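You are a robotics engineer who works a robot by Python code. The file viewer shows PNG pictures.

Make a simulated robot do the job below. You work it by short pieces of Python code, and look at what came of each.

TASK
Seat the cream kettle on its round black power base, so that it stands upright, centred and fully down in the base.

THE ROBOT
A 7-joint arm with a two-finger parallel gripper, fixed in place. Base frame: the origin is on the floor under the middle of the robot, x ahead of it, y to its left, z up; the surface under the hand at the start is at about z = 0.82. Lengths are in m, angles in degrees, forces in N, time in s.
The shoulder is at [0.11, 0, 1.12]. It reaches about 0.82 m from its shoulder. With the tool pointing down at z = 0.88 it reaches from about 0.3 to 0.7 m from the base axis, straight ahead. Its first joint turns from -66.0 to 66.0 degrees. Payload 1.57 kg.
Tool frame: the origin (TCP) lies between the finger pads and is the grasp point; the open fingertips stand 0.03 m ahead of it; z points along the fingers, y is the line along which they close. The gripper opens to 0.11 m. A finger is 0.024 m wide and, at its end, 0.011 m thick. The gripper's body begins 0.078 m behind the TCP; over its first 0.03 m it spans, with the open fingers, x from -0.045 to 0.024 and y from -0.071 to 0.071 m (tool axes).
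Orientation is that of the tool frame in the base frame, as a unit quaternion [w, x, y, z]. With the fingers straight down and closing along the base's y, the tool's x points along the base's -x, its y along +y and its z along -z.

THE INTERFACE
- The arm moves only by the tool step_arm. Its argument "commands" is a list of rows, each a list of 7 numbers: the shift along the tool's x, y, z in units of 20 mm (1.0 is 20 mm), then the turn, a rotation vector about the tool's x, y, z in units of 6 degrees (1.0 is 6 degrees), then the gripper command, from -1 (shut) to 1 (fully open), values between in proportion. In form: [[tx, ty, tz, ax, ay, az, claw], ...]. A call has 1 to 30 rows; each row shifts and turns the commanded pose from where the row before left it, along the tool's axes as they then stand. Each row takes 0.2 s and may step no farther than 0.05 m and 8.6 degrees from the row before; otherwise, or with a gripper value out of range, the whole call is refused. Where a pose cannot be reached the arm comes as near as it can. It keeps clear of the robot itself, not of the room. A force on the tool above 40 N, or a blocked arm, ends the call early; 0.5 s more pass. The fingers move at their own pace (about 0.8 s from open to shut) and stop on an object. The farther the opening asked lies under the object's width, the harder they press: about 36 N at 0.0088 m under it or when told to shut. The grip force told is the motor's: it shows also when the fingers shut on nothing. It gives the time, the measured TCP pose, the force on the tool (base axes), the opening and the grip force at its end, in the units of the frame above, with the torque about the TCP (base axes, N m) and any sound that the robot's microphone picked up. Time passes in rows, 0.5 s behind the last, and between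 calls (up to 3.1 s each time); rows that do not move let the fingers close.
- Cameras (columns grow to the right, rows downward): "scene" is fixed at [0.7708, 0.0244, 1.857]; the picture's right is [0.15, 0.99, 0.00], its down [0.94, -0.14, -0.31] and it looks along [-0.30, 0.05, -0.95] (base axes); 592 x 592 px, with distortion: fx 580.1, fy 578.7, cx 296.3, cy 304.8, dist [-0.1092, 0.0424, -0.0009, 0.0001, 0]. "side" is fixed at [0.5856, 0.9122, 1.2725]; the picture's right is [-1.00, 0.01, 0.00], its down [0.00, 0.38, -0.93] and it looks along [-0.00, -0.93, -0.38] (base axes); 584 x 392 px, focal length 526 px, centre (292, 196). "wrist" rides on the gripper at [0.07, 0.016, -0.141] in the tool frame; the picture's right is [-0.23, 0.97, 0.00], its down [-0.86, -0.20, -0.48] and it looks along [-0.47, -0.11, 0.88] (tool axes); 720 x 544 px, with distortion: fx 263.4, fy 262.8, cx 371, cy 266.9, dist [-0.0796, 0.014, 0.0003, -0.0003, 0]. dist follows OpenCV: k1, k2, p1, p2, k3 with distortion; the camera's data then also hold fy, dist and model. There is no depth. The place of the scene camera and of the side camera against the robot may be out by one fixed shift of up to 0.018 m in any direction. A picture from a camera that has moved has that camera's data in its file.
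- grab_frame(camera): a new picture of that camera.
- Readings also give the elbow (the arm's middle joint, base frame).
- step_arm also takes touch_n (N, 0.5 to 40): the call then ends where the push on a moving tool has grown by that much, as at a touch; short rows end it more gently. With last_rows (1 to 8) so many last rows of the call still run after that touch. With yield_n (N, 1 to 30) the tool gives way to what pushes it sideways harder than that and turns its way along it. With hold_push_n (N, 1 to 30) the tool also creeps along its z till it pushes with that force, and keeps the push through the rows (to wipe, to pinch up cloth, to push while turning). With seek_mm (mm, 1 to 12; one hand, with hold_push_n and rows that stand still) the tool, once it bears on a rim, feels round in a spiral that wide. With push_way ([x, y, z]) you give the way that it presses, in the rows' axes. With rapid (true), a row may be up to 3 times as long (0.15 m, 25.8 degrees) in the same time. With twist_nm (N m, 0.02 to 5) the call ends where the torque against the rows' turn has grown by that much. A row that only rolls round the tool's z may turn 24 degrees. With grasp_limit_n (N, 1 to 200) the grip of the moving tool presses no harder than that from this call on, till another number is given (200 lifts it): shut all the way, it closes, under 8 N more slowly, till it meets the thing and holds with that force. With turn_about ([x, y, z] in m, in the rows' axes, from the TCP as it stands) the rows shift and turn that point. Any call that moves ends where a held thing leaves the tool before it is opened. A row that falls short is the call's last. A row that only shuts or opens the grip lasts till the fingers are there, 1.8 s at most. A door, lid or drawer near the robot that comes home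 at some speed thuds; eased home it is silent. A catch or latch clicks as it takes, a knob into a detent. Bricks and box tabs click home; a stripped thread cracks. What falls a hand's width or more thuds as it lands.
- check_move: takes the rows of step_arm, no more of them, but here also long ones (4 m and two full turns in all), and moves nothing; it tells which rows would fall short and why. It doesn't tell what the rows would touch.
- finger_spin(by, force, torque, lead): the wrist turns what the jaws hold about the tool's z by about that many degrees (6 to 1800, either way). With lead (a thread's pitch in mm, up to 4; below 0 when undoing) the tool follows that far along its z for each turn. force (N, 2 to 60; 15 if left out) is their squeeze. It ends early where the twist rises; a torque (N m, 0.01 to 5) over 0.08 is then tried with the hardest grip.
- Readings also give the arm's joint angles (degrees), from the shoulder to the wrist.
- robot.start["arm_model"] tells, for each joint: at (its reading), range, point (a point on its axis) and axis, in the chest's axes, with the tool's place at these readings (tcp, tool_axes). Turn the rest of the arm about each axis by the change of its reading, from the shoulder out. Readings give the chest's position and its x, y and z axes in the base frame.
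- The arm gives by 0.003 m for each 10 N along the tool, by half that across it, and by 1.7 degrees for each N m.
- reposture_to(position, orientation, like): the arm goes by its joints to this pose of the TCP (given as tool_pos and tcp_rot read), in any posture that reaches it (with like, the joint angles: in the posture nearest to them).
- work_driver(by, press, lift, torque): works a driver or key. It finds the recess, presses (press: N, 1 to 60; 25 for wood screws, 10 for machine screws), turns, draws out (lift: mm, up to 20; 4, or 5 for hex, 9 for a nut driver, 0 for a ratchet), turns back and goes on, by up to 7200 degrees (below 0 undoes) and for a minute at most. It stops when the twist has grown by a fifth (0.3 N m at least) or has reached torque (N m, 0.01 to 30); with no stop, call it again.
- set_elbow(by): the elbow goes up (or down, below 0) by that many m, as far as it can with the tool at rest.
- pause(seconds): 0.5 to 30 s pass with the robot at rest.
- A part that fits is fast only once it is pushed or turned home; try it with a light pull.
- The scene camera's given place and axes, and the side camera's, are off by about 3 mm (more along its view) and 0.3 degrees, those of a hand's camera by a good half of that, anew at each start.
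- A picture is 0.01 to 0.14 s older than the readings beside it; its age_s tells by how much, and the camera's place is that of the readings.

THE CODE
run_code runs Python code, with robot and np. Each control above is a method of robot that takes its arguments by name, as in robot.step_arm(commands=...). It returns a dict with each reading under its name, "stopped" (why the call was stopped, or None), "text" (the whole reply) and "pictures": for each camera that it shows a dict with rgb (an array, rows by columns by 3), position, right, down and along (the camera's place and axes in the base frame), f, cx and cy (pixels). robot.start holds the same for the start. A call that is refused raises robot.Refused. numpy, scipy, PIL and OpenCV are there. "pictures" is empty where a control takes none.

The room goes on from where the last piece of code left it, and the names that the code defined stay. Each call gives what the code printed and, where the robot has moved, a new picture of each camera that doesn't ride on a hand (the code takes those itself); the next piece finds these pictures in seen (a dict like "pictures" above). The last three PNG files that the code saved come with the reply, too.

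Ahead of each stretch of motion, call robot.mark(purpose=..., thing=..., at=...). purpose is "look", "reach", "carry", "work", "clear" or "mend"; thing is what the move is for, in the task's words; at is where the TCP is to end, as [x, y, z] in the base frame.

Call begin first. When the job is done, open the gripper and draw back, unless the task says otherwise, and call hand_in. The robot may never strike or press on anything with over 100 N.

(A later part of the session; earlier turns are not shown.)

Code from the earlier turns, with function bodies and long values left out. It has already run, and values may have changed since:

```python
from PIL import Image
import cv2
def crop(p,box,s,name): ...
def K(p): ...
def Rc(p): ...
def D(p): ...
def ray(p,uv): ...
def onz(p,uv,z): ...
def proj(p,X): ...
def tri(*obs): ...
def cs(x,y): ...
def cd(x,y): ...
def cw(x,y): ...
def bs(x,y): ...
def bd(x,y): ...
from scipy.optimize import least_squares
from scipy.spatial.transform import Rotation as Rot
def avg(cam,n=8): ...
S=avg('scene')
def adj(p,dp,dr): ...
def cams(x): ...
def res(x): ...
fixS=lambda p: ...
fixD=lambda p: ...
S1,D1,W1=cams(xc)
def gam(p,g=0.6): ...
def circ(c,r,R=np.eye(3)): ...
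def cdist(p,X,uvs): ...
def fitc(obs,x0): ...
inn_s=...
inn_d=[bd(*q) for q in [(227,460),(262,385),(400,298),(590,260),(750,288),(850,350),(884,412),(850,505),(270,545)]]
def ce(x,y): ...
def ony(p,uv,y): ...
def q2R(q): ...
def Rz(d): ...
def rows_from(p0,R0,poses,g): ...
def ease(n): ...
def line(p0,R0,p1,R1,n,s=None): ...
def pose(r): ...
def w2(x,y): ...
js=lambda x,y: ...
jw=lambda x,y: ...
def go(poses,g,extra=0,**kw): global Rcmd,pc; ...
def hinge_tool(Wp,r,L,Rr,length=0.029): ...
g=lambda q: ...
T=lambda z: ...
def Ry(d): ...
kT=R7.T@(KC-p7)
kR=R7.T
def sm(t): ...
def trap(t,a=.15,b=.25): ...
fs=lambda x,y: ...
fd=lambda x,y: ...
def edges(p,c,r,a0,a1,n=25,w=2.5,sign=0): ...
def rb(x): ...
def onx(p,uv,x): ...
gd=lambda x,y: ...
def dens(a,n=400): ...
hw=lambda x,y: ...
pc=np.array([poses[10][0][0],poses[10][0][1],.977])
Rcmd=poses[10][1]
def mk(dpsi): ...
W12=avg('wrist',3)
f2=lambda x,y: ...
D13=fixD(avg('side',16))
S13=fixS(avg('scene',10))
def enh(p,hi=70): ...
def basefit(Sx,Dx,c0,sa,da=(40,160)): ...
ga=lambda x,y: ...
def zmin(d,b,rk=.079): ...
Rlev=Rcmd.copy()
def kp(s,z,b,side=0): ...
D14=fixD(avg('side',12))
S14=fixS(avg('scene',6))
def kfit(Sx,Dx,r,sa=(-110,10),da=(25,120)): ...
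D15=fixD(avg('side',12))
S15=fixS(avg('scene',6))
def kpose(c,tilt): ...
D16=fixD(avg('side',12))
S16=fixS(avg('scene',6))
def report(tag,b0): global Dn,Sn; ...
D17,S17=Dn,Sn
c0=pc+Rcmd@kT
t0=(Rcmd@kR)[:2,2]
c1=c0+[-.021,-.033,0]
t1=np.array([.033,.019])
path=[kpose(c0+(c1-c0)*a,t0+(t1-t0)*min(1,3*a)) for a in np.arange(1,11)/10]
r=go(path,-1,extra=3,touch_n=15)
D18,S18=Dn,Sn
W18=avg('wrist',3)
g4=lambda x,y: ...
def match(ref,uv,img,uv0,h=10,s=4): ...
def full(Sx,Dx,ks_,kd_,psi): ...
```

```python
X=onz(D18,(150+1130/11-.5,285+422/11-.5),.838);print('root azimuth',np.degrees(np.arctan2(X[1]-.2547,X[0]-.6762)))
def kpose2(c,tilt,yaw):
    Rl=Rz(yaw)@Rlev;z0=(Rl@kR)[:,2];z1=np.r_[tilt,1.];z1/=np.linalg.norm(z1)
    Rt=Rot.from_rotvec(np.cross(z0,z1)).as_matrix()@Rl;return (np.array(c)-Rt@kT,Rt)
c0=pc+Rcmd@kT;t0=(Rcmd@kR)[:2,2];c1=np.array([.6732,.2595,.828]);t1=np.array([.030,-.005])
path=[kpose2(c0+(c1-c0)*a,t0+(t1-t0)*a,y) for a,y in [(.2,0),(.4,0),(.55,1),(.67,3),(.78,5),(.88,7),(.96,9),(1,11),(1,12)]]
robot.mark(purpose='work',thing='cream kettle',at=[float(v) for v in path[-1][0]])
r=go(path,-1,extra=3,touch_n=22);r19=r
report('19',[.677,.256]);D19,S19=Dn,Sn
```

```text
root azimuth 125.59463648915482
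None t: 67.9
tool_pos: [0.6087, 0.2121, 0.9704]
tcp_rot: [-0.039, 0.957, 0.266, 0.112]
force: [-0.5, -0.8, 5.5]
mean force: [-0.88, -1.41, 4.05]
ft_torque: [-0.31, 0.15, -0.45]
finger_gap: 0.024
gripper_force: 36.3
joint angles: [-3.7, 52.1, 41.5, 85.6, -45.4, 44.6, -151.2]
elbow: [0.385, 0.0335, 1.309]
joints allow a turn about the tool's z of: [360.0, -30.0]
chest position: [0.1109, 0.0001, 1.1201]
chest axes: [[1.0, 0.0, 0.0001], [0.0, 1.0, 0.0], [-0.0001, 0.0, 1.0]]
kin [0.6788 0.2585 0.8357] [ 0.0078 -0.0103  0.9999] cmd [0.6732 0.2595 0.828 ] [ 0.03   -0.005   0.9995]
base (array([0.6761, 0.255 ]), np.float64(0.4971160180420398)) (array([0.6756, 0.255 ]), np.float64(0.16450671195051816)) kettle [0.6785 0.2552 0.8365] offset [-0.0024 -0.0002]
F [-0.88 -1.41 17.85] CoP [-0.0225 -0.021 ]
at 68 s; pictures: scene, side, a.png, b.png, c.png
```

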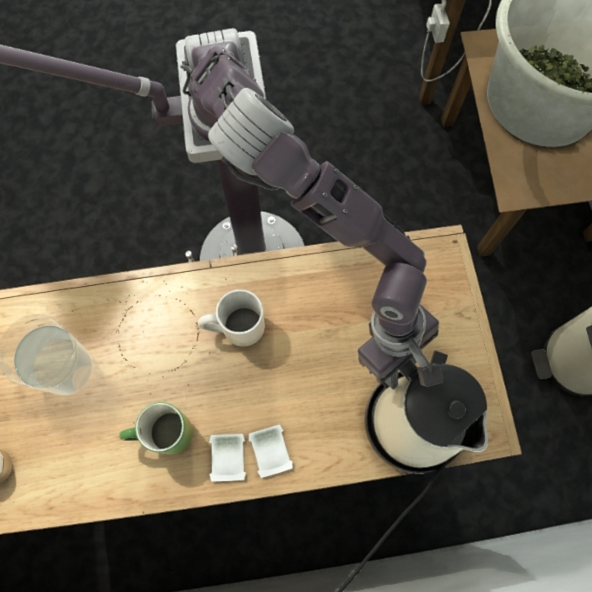

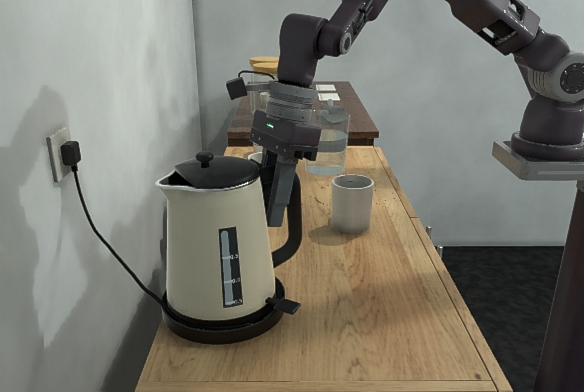

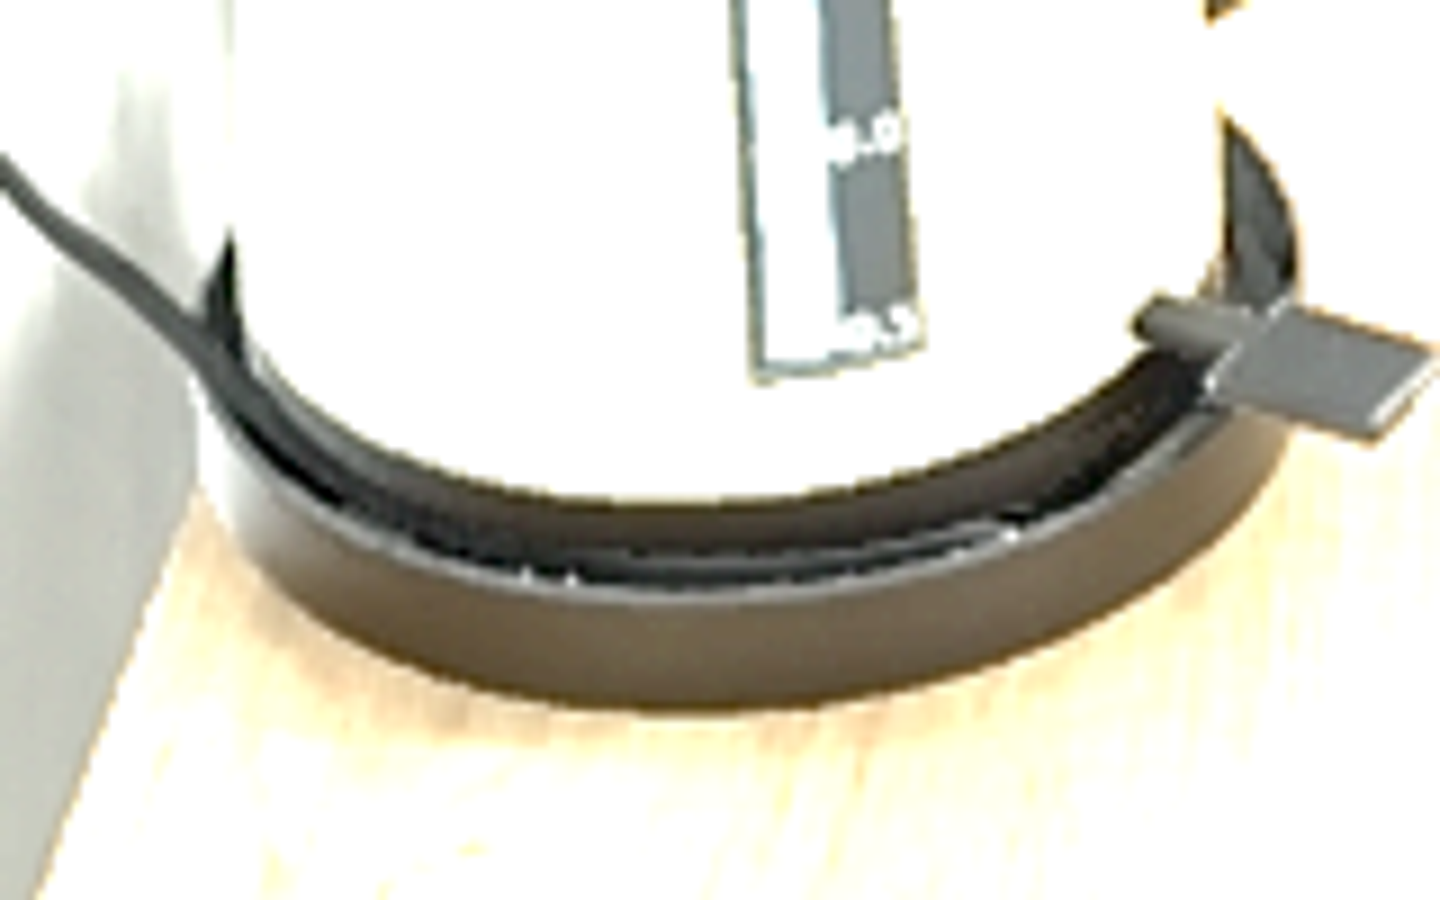

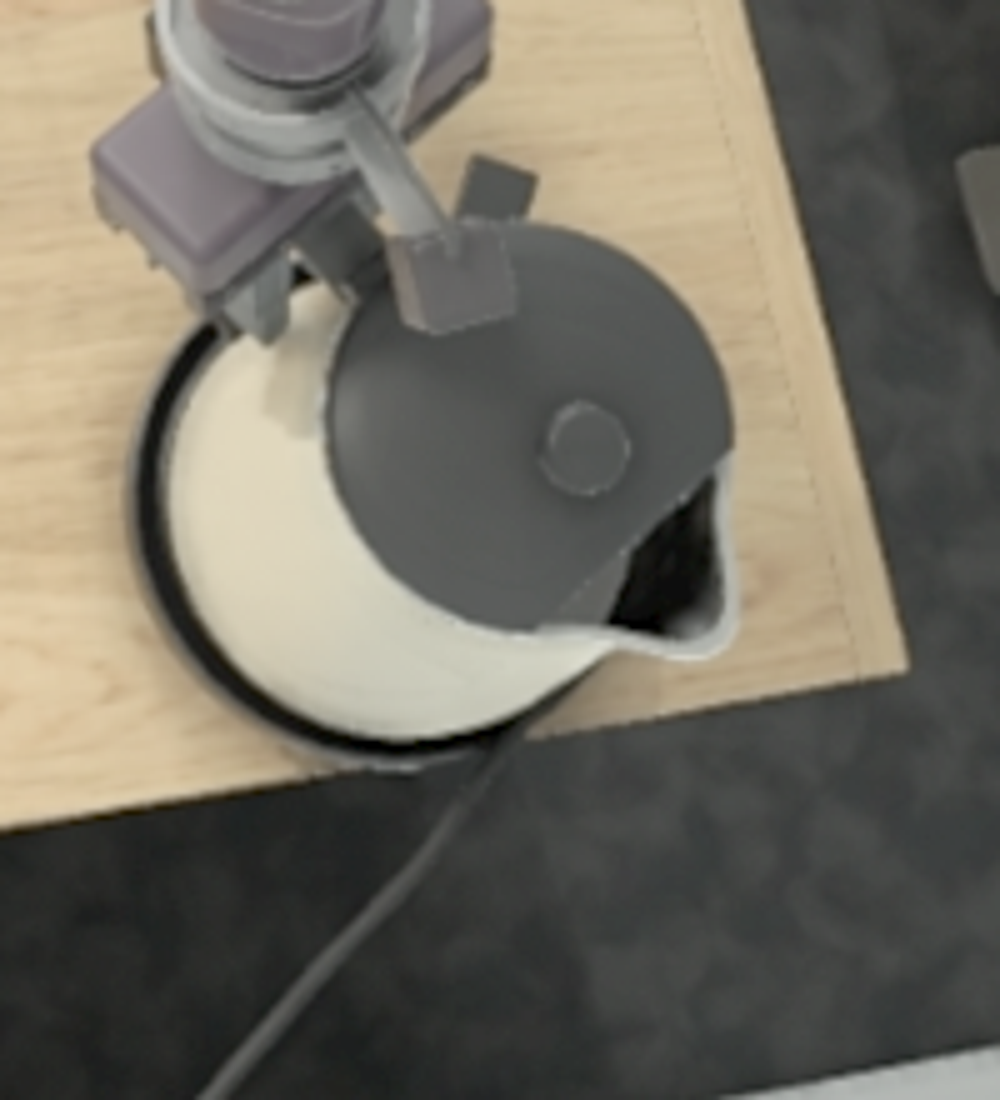

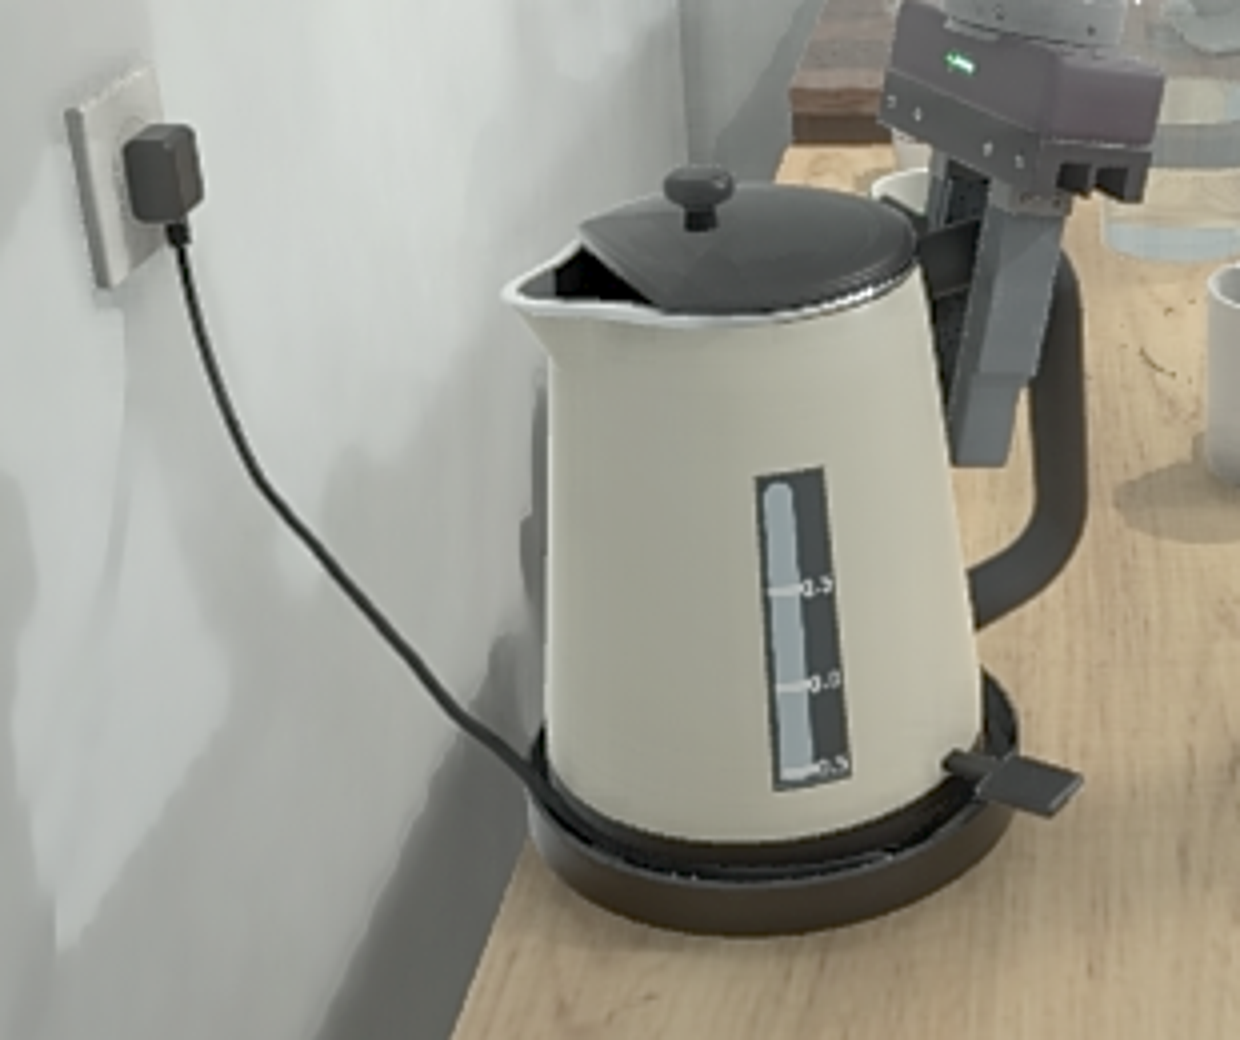

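```python
print(19,full(S19,D19,fs(584,447),g4(699,186),210))
p19,R19=pose(r19);print(p19,pc,np.degrees(Rot.from_matrix(Rcmd@R19.T).as_rotvec()))
# floor height of the empty base from its inner edge, side view (far/near) and scene
s_=least_squares(lambda x:np.r_[cdist(S1,circ([x[0]+.002,x[1],x[2]],x[3]),inn_s),cdist(D1,circ(x[:3],x[3]),inn_d)],[.676,.262,.835,.079],diff_step=1e-3);print('floor',s_.x)
back=-R19[:,0].copy();back[2]=0;back/=np.linalg.norm(back)
ret=[(p19+back*.004-R19[:,2]*.135*u,R19) for u in ease(7)]
print(ret[-1][0],robot.check_move(commands=rows_from(pc,Rcmd,ret,0))['text'])
```

```text
19 ('centre', array([0.6792, 0.255 , 0.8378]), 'tilt', array([-0.004 ,  0.0053]), 'z by knob', np.float64(0.8369))
[0.6087 0.2121 0.9704] [0.6066 0.213  0.9644] [-0.2909  1.2674  0.6431]
floor [0.6763 0.2614 0.8345 0.0795]
[0.5791 0.1919 1.1016] every row is in reach
at 68 s; pictures: scene, side
```

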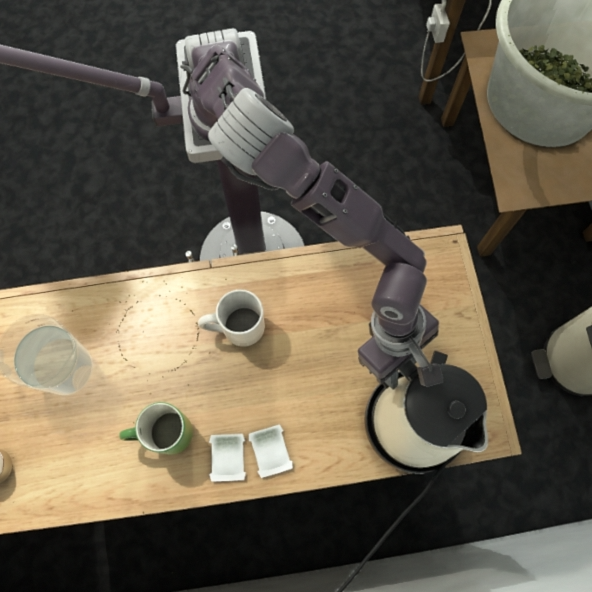

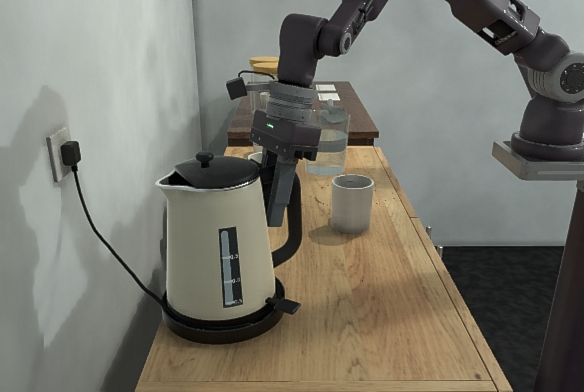

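```python
robot.mark(purpose='clear',thing='cream kettle',at=[.579,.192,1.102])
r=go([(pc+[0,0,.002],Rcmd)]*3,[0.1]*3);r20=r
D20=fixD(avg('side',10));S20=fixS(avg('scene',6))
print(full(S20,D20,fs(584,447),g4(699,186),210),basefit(S20,D20,[.676,.255],(-150,-60)))
crop(gam(D20),(30,110,340,370),4,'c.png');Image.fromarray(avg('wrist',2)['rgb']).save('a.png')
```

```text
None t: 69.4
tool_pos: [0.6065, 0.2123, 0.9647]
tcp_rot: [-0.042, 0.956, 0.272, 0.101]
force: [0.3, -0.2, 0.5]
mean force: [-0.09, -0.06, 0.2]
ft_torque: [0.0, 0.0, 0.01]
finger_gap: 0.0608
gripper_force: 0.1
joint angles: [-3.4, 53.3, 42.4, 84.4, -44.8, 46.2, -152.8]
elbow: [0.3922, 0.0349, 1.3065]
joints allow a turn about the tool's z of: [360.0, -30.0]
chest position: [0.111, 0.0001, 1.1201]
chest axes: [[1.0, 0.0, 0.0], [0.0, 1.0, 0.0], [0.0, 0.0, 1.0]]
('centre', array([0.6804, 0.2549, 0.8379]), 'tilt', array([-0.0049,  0.0074]), 'z by knob', np.float64(0.837)) (array([0.676 , 0.2549]), np.float64(0.4871914435311461))
at 69 s; pictures: scene, side, c.png, a.png
```

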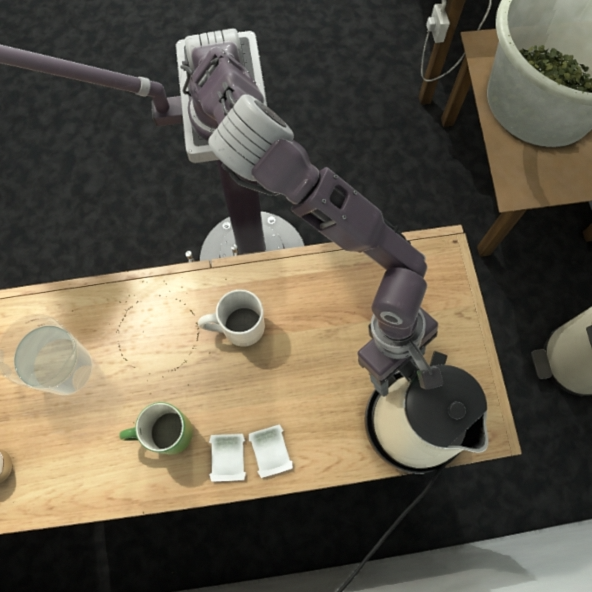

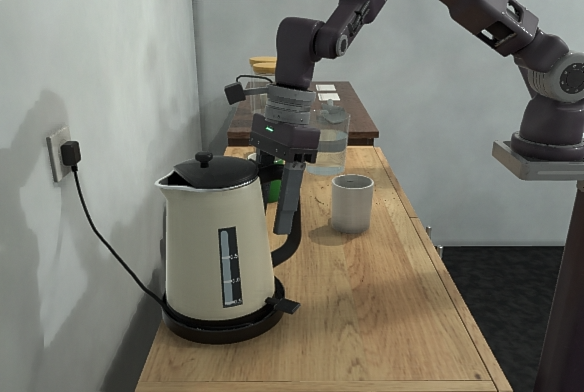

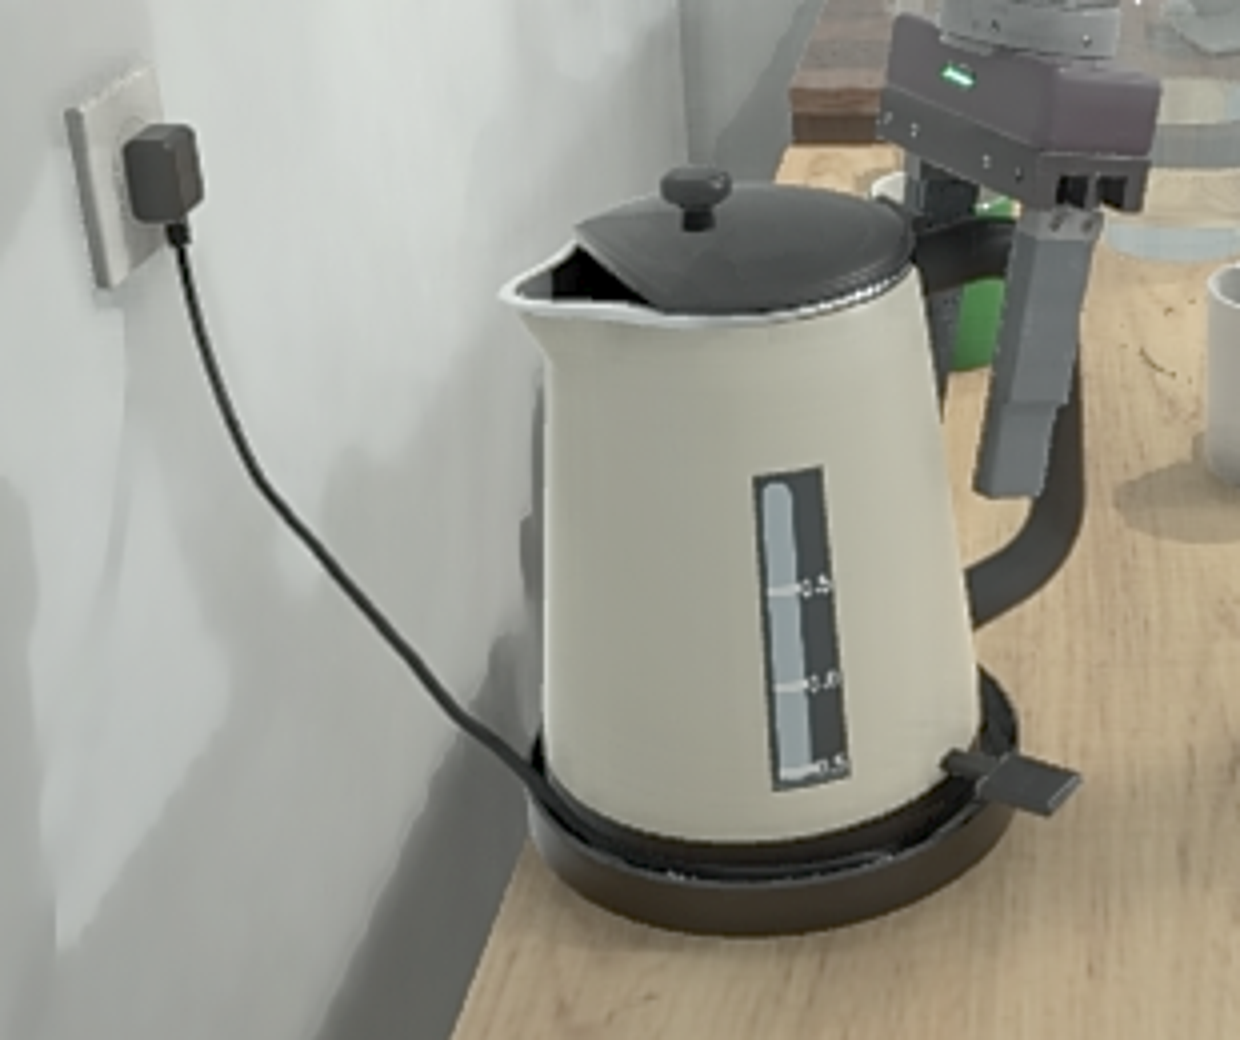

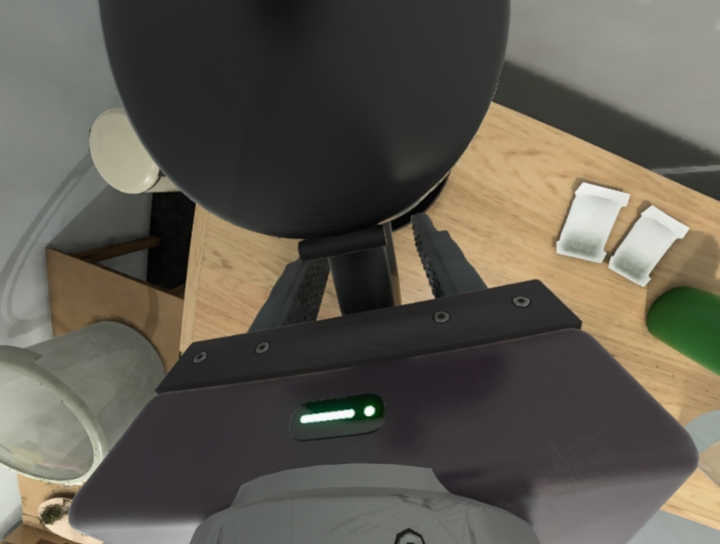

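```python
from scipy.ndimage import map_coordinates
def rowedge(p,v,u0,u1,sign):
    g=p['rgb'].astype(float).mean(2);us=np.arange(u0,u1,.05);d=np.gradient(map_coordinates(g,[np.full_like(us,v),us],order=3));return us[np.argmax(d*sign)]
def overlay(p,items,box,s,name):
    im=np.array(Image.fromarray(gam(p)).crop(box).resize(((box[2]-box[0])*s,(box[3]-box[1])*s),Image.BICUBIC))
    for X,col in items:
        for q in (proj(p,X[::6])+.5-box[:2])*s: cv2.circle(im,(int(round(q[0])),int(round(q[1]))),1,col,-1)
    Image.fromarray(im).save(name)
b=[.676,.2549]
items=[(circ([*b,.8425],.089),(255,0,0)),(circ([*b,.8214],.089),(255,0,0)),(circ([*b,.8537],.080),(0,90,255))]
overlay(D20,items,(150,265,305,350),9,'a.png');overlay(S20,items,(355,355,495,485),8,'b.png')
for nm,c,rng in[('S',S20,(-140,10)),('D',D20,(10,125))]:
    e=edges(c,[.680,.255,.854],.080,*rng,sign=-1);print(nm,least_squares(lambda x:cdist(c,circ([x[0],x[1],.854],x[2]),e),[.68,.255,.08],diff_step=1e-3,loss='soft_l1').x)
e=edges(S20,[*b,.8425],.090,-135,-30,sign=1);print('base S',least_squares(lambda x:cdist(S20,circ([x[0],x[1],.8425],.090),e),b,diff_step=1e-3).x)
e=edges(S1,[.677,.2627,.8425],.090,-135,-30,sign=1);print('base S start',least_squares(lambda x:cdist(S1,circ([x[0],x[1],.8425],.090),e),b,diff_step=1e-3).x)
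```

```text
S [0.6808 0.2549 0.0797]
D [0.679  0.2571 0.0785]
base S [0.6777 0.2552]
base S start [0.6813 0.261 ]
at 69 s; pictures: a.png, b.png
```

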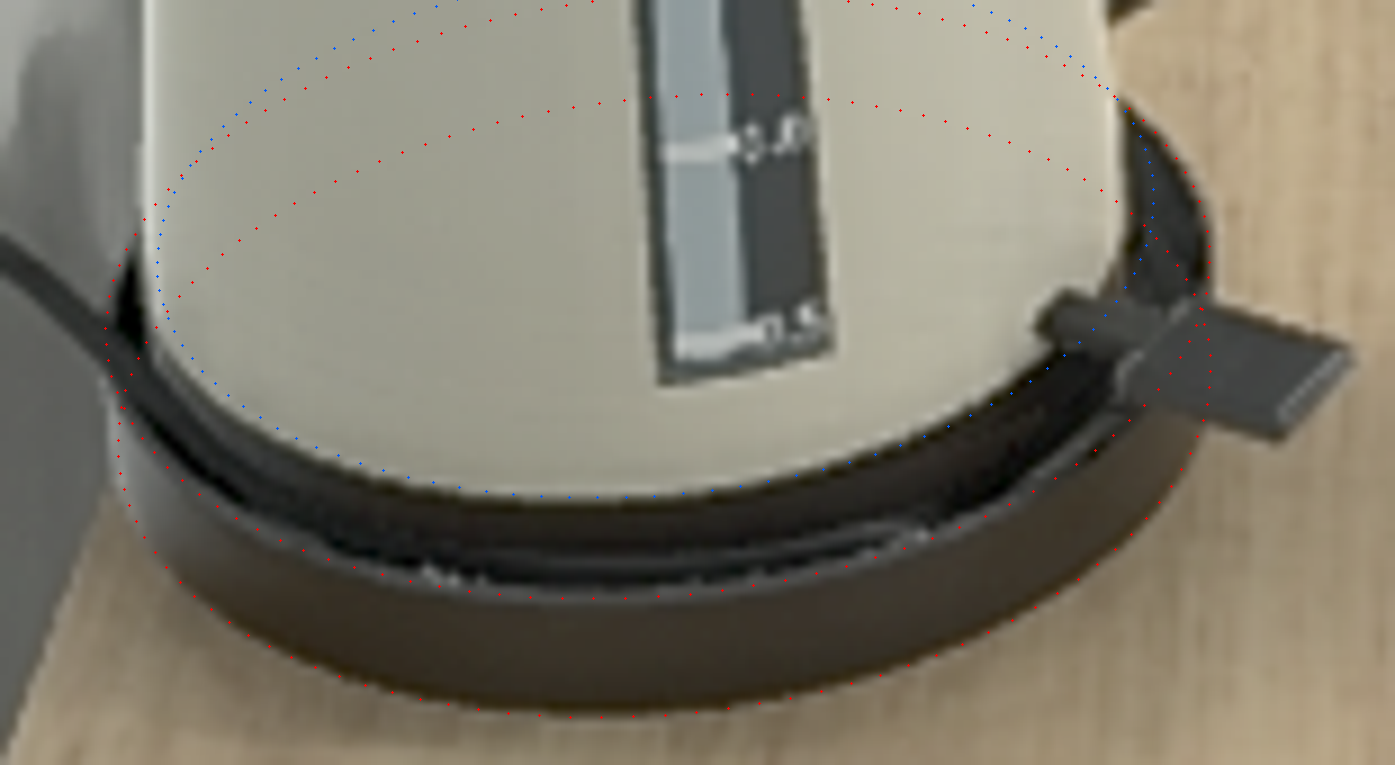

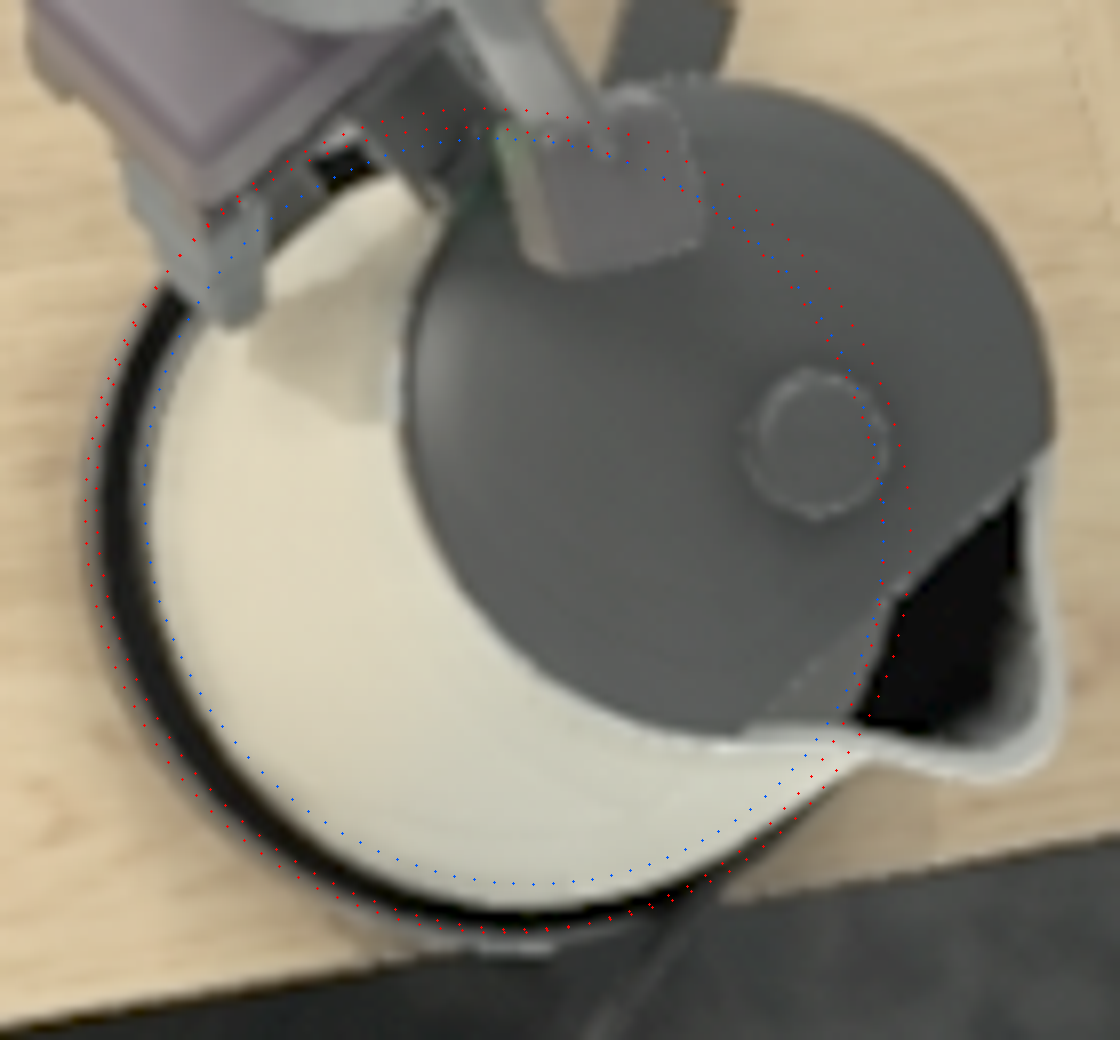

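```python
a0=pc.copy();s=ease(8)
ret=[(a0+back*.006*min(1,u*6)-Rcmd[:,2]*.155*u,Rcmd) for u in s]
print(robot.check_move(commands=rows_from(pc,Rcmd,ret,1))['text'])
robot.mark(purpose='clear',thing='cream kettle',at=[float(v) for v in ret[-1][0]])
r=go(ret,0.1+0.9*s)
D21=fixD(avg('side',10));S21=fixS(avg('scene',6));W21=avg('wrist',4)
print(full(S21,D21,fs(586,449),g4(696,186),210),basefit(S21,D21,[.676,.255],(-150,-60)))
crop(gam(D21),(30,60,340,370),4,'c.png');crop(gam(W21),(150,0,600,340),3,'a.png')
Image.fromarray(np.hstack([S['rgb'],S21['rgb']])).save('b.png')
print('paddle',tri((S19,fs(472,155)),(D19,g4(1082,777))),tri((S19,fs(537,178)),(D19,g4(1055,808))))
```

```text
every row is in reach
None t: 71.3
tool_pos: [0.5751, 0.1894, 1.1178]
tcp_rot: [-0.039, 0.956, 0.272, 0.101]
force: [-0.3, -0.6, 1.1]
ft_torque: [0.04, 0.01, 0.02]
finger_gap: 0.1079
gripper_force: 0.0
joint angles: [3.2, 38.2, 53.2, 78.5, -33.5, 65.9, -160.6]
elbow: [0.3337, 0.0125, 1.3749]
joints allow a turn about the tool's z of: [360.0, -30.0]
chest position: [0.111, 0.0001, 1.1201]
chest axes: [[1.0, 0.0, 0.0], [0.0, 1.0, 0.0], [0.0, 0.0, 1.0]]
('centre', array([0.6804, 0.2549, 0.838 ]), 'tilt', array([-0.0058,  0.0089]), 'z by knob', np.float64(0.8371)) (array([0.6763, 0.255 ]), np.float64(0.4281310563268448))
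paddle (array([0.5647, 0.3049, 0.8581]), [0.0004, 0.0004]) (array([0.5753, 0.3255, 0.8595]), [0.0017, 0.0017])
at 71 s; pictures: scene, side, c.png, a.png, b.png
```

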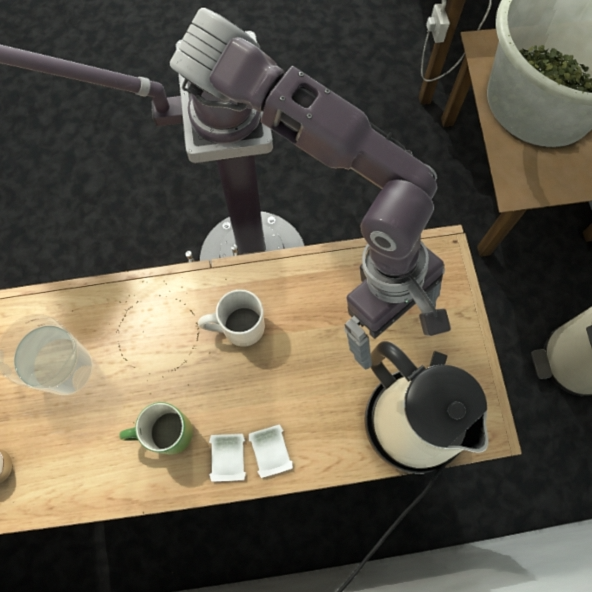

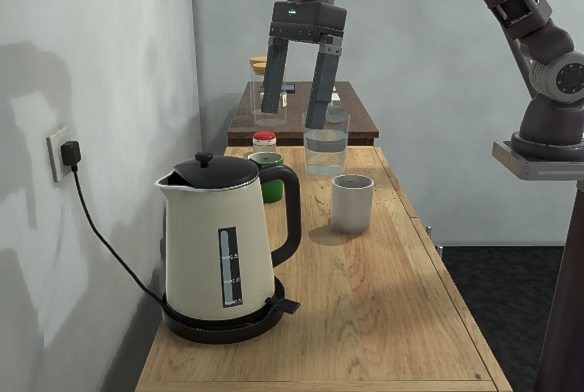

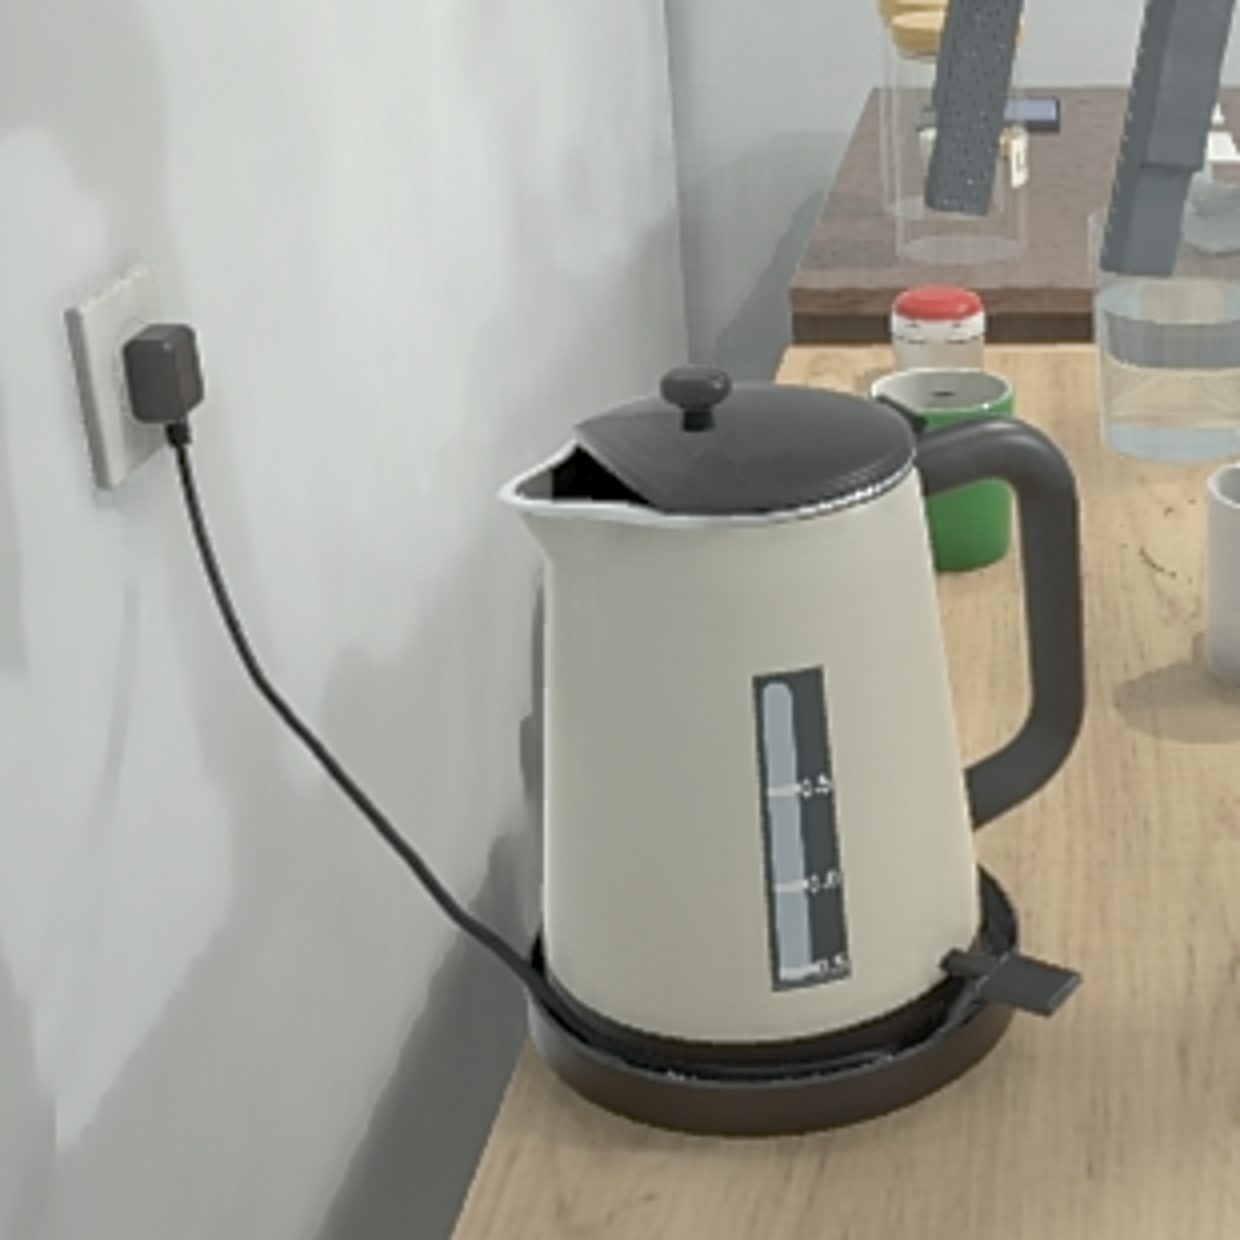

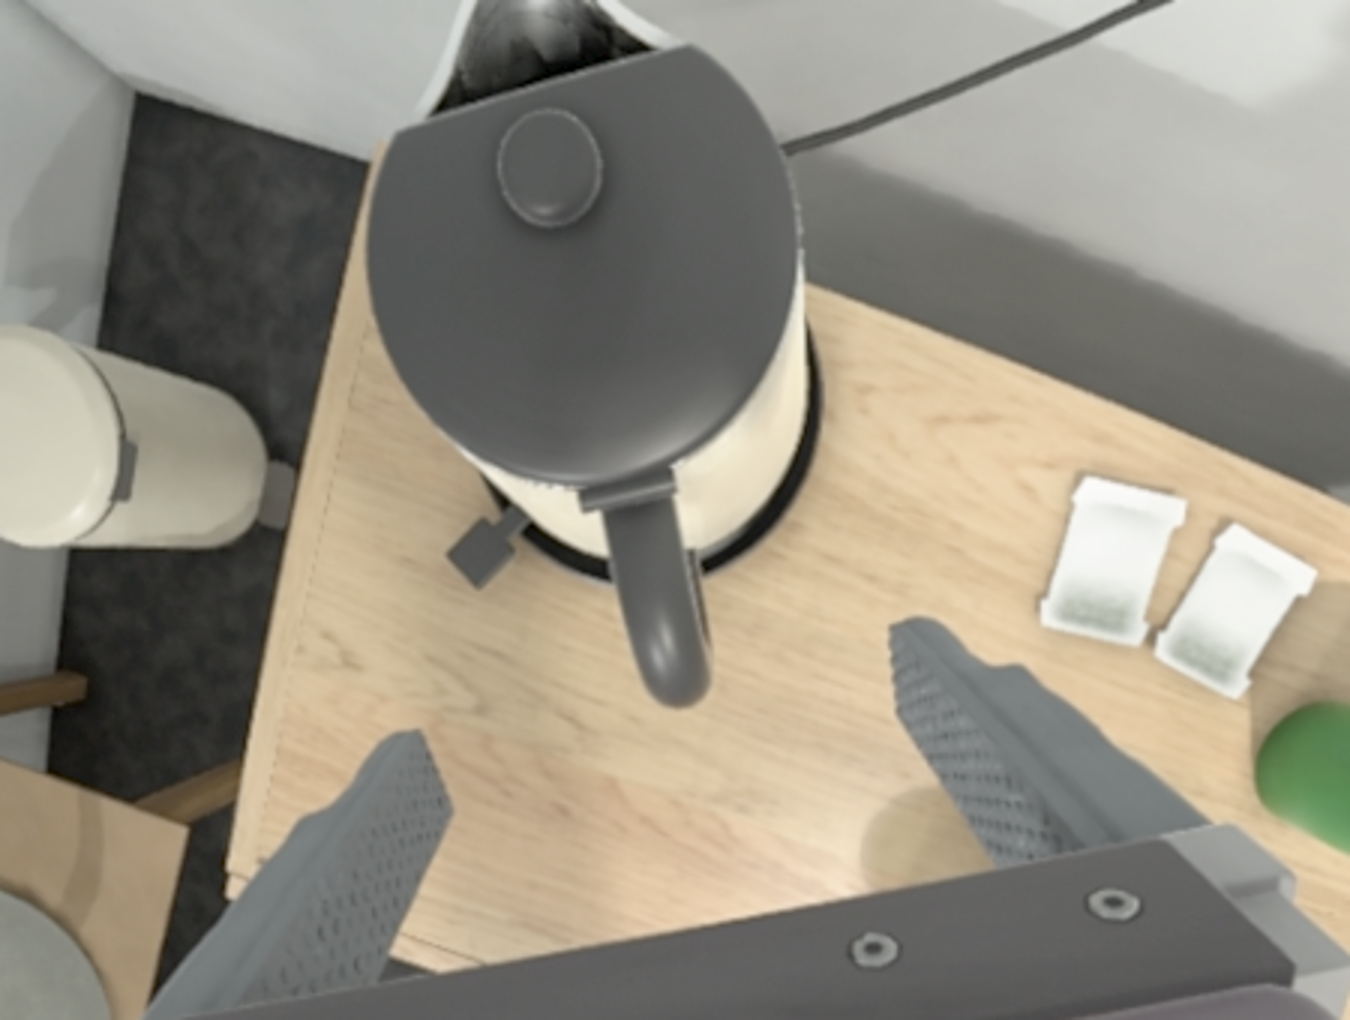

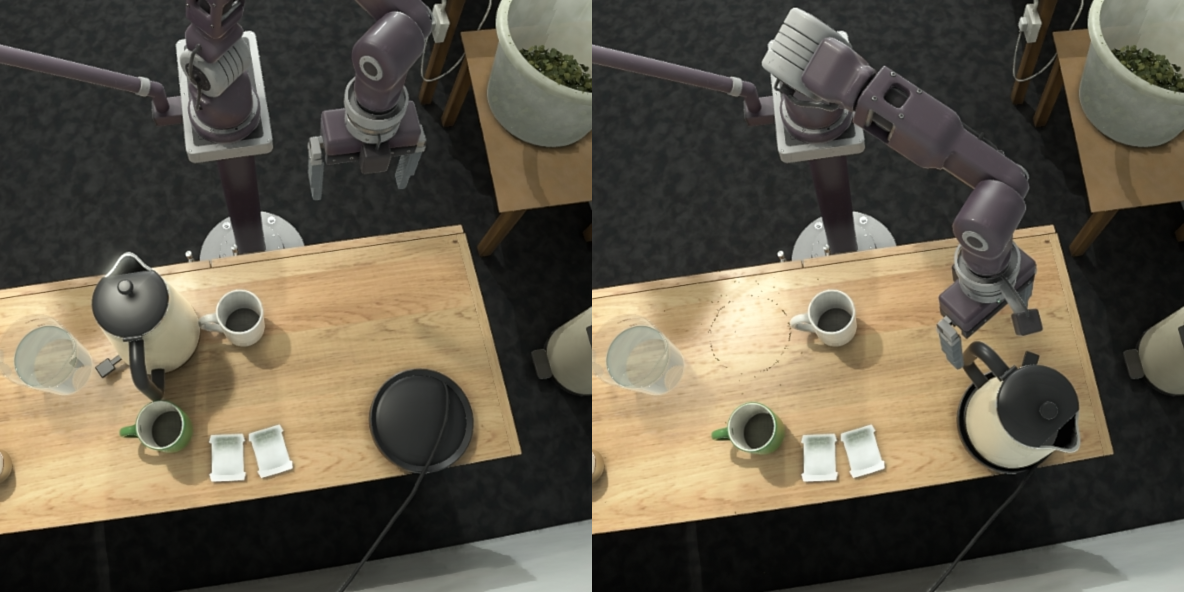

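Request:
hand_in()

```text
Handed in.
```

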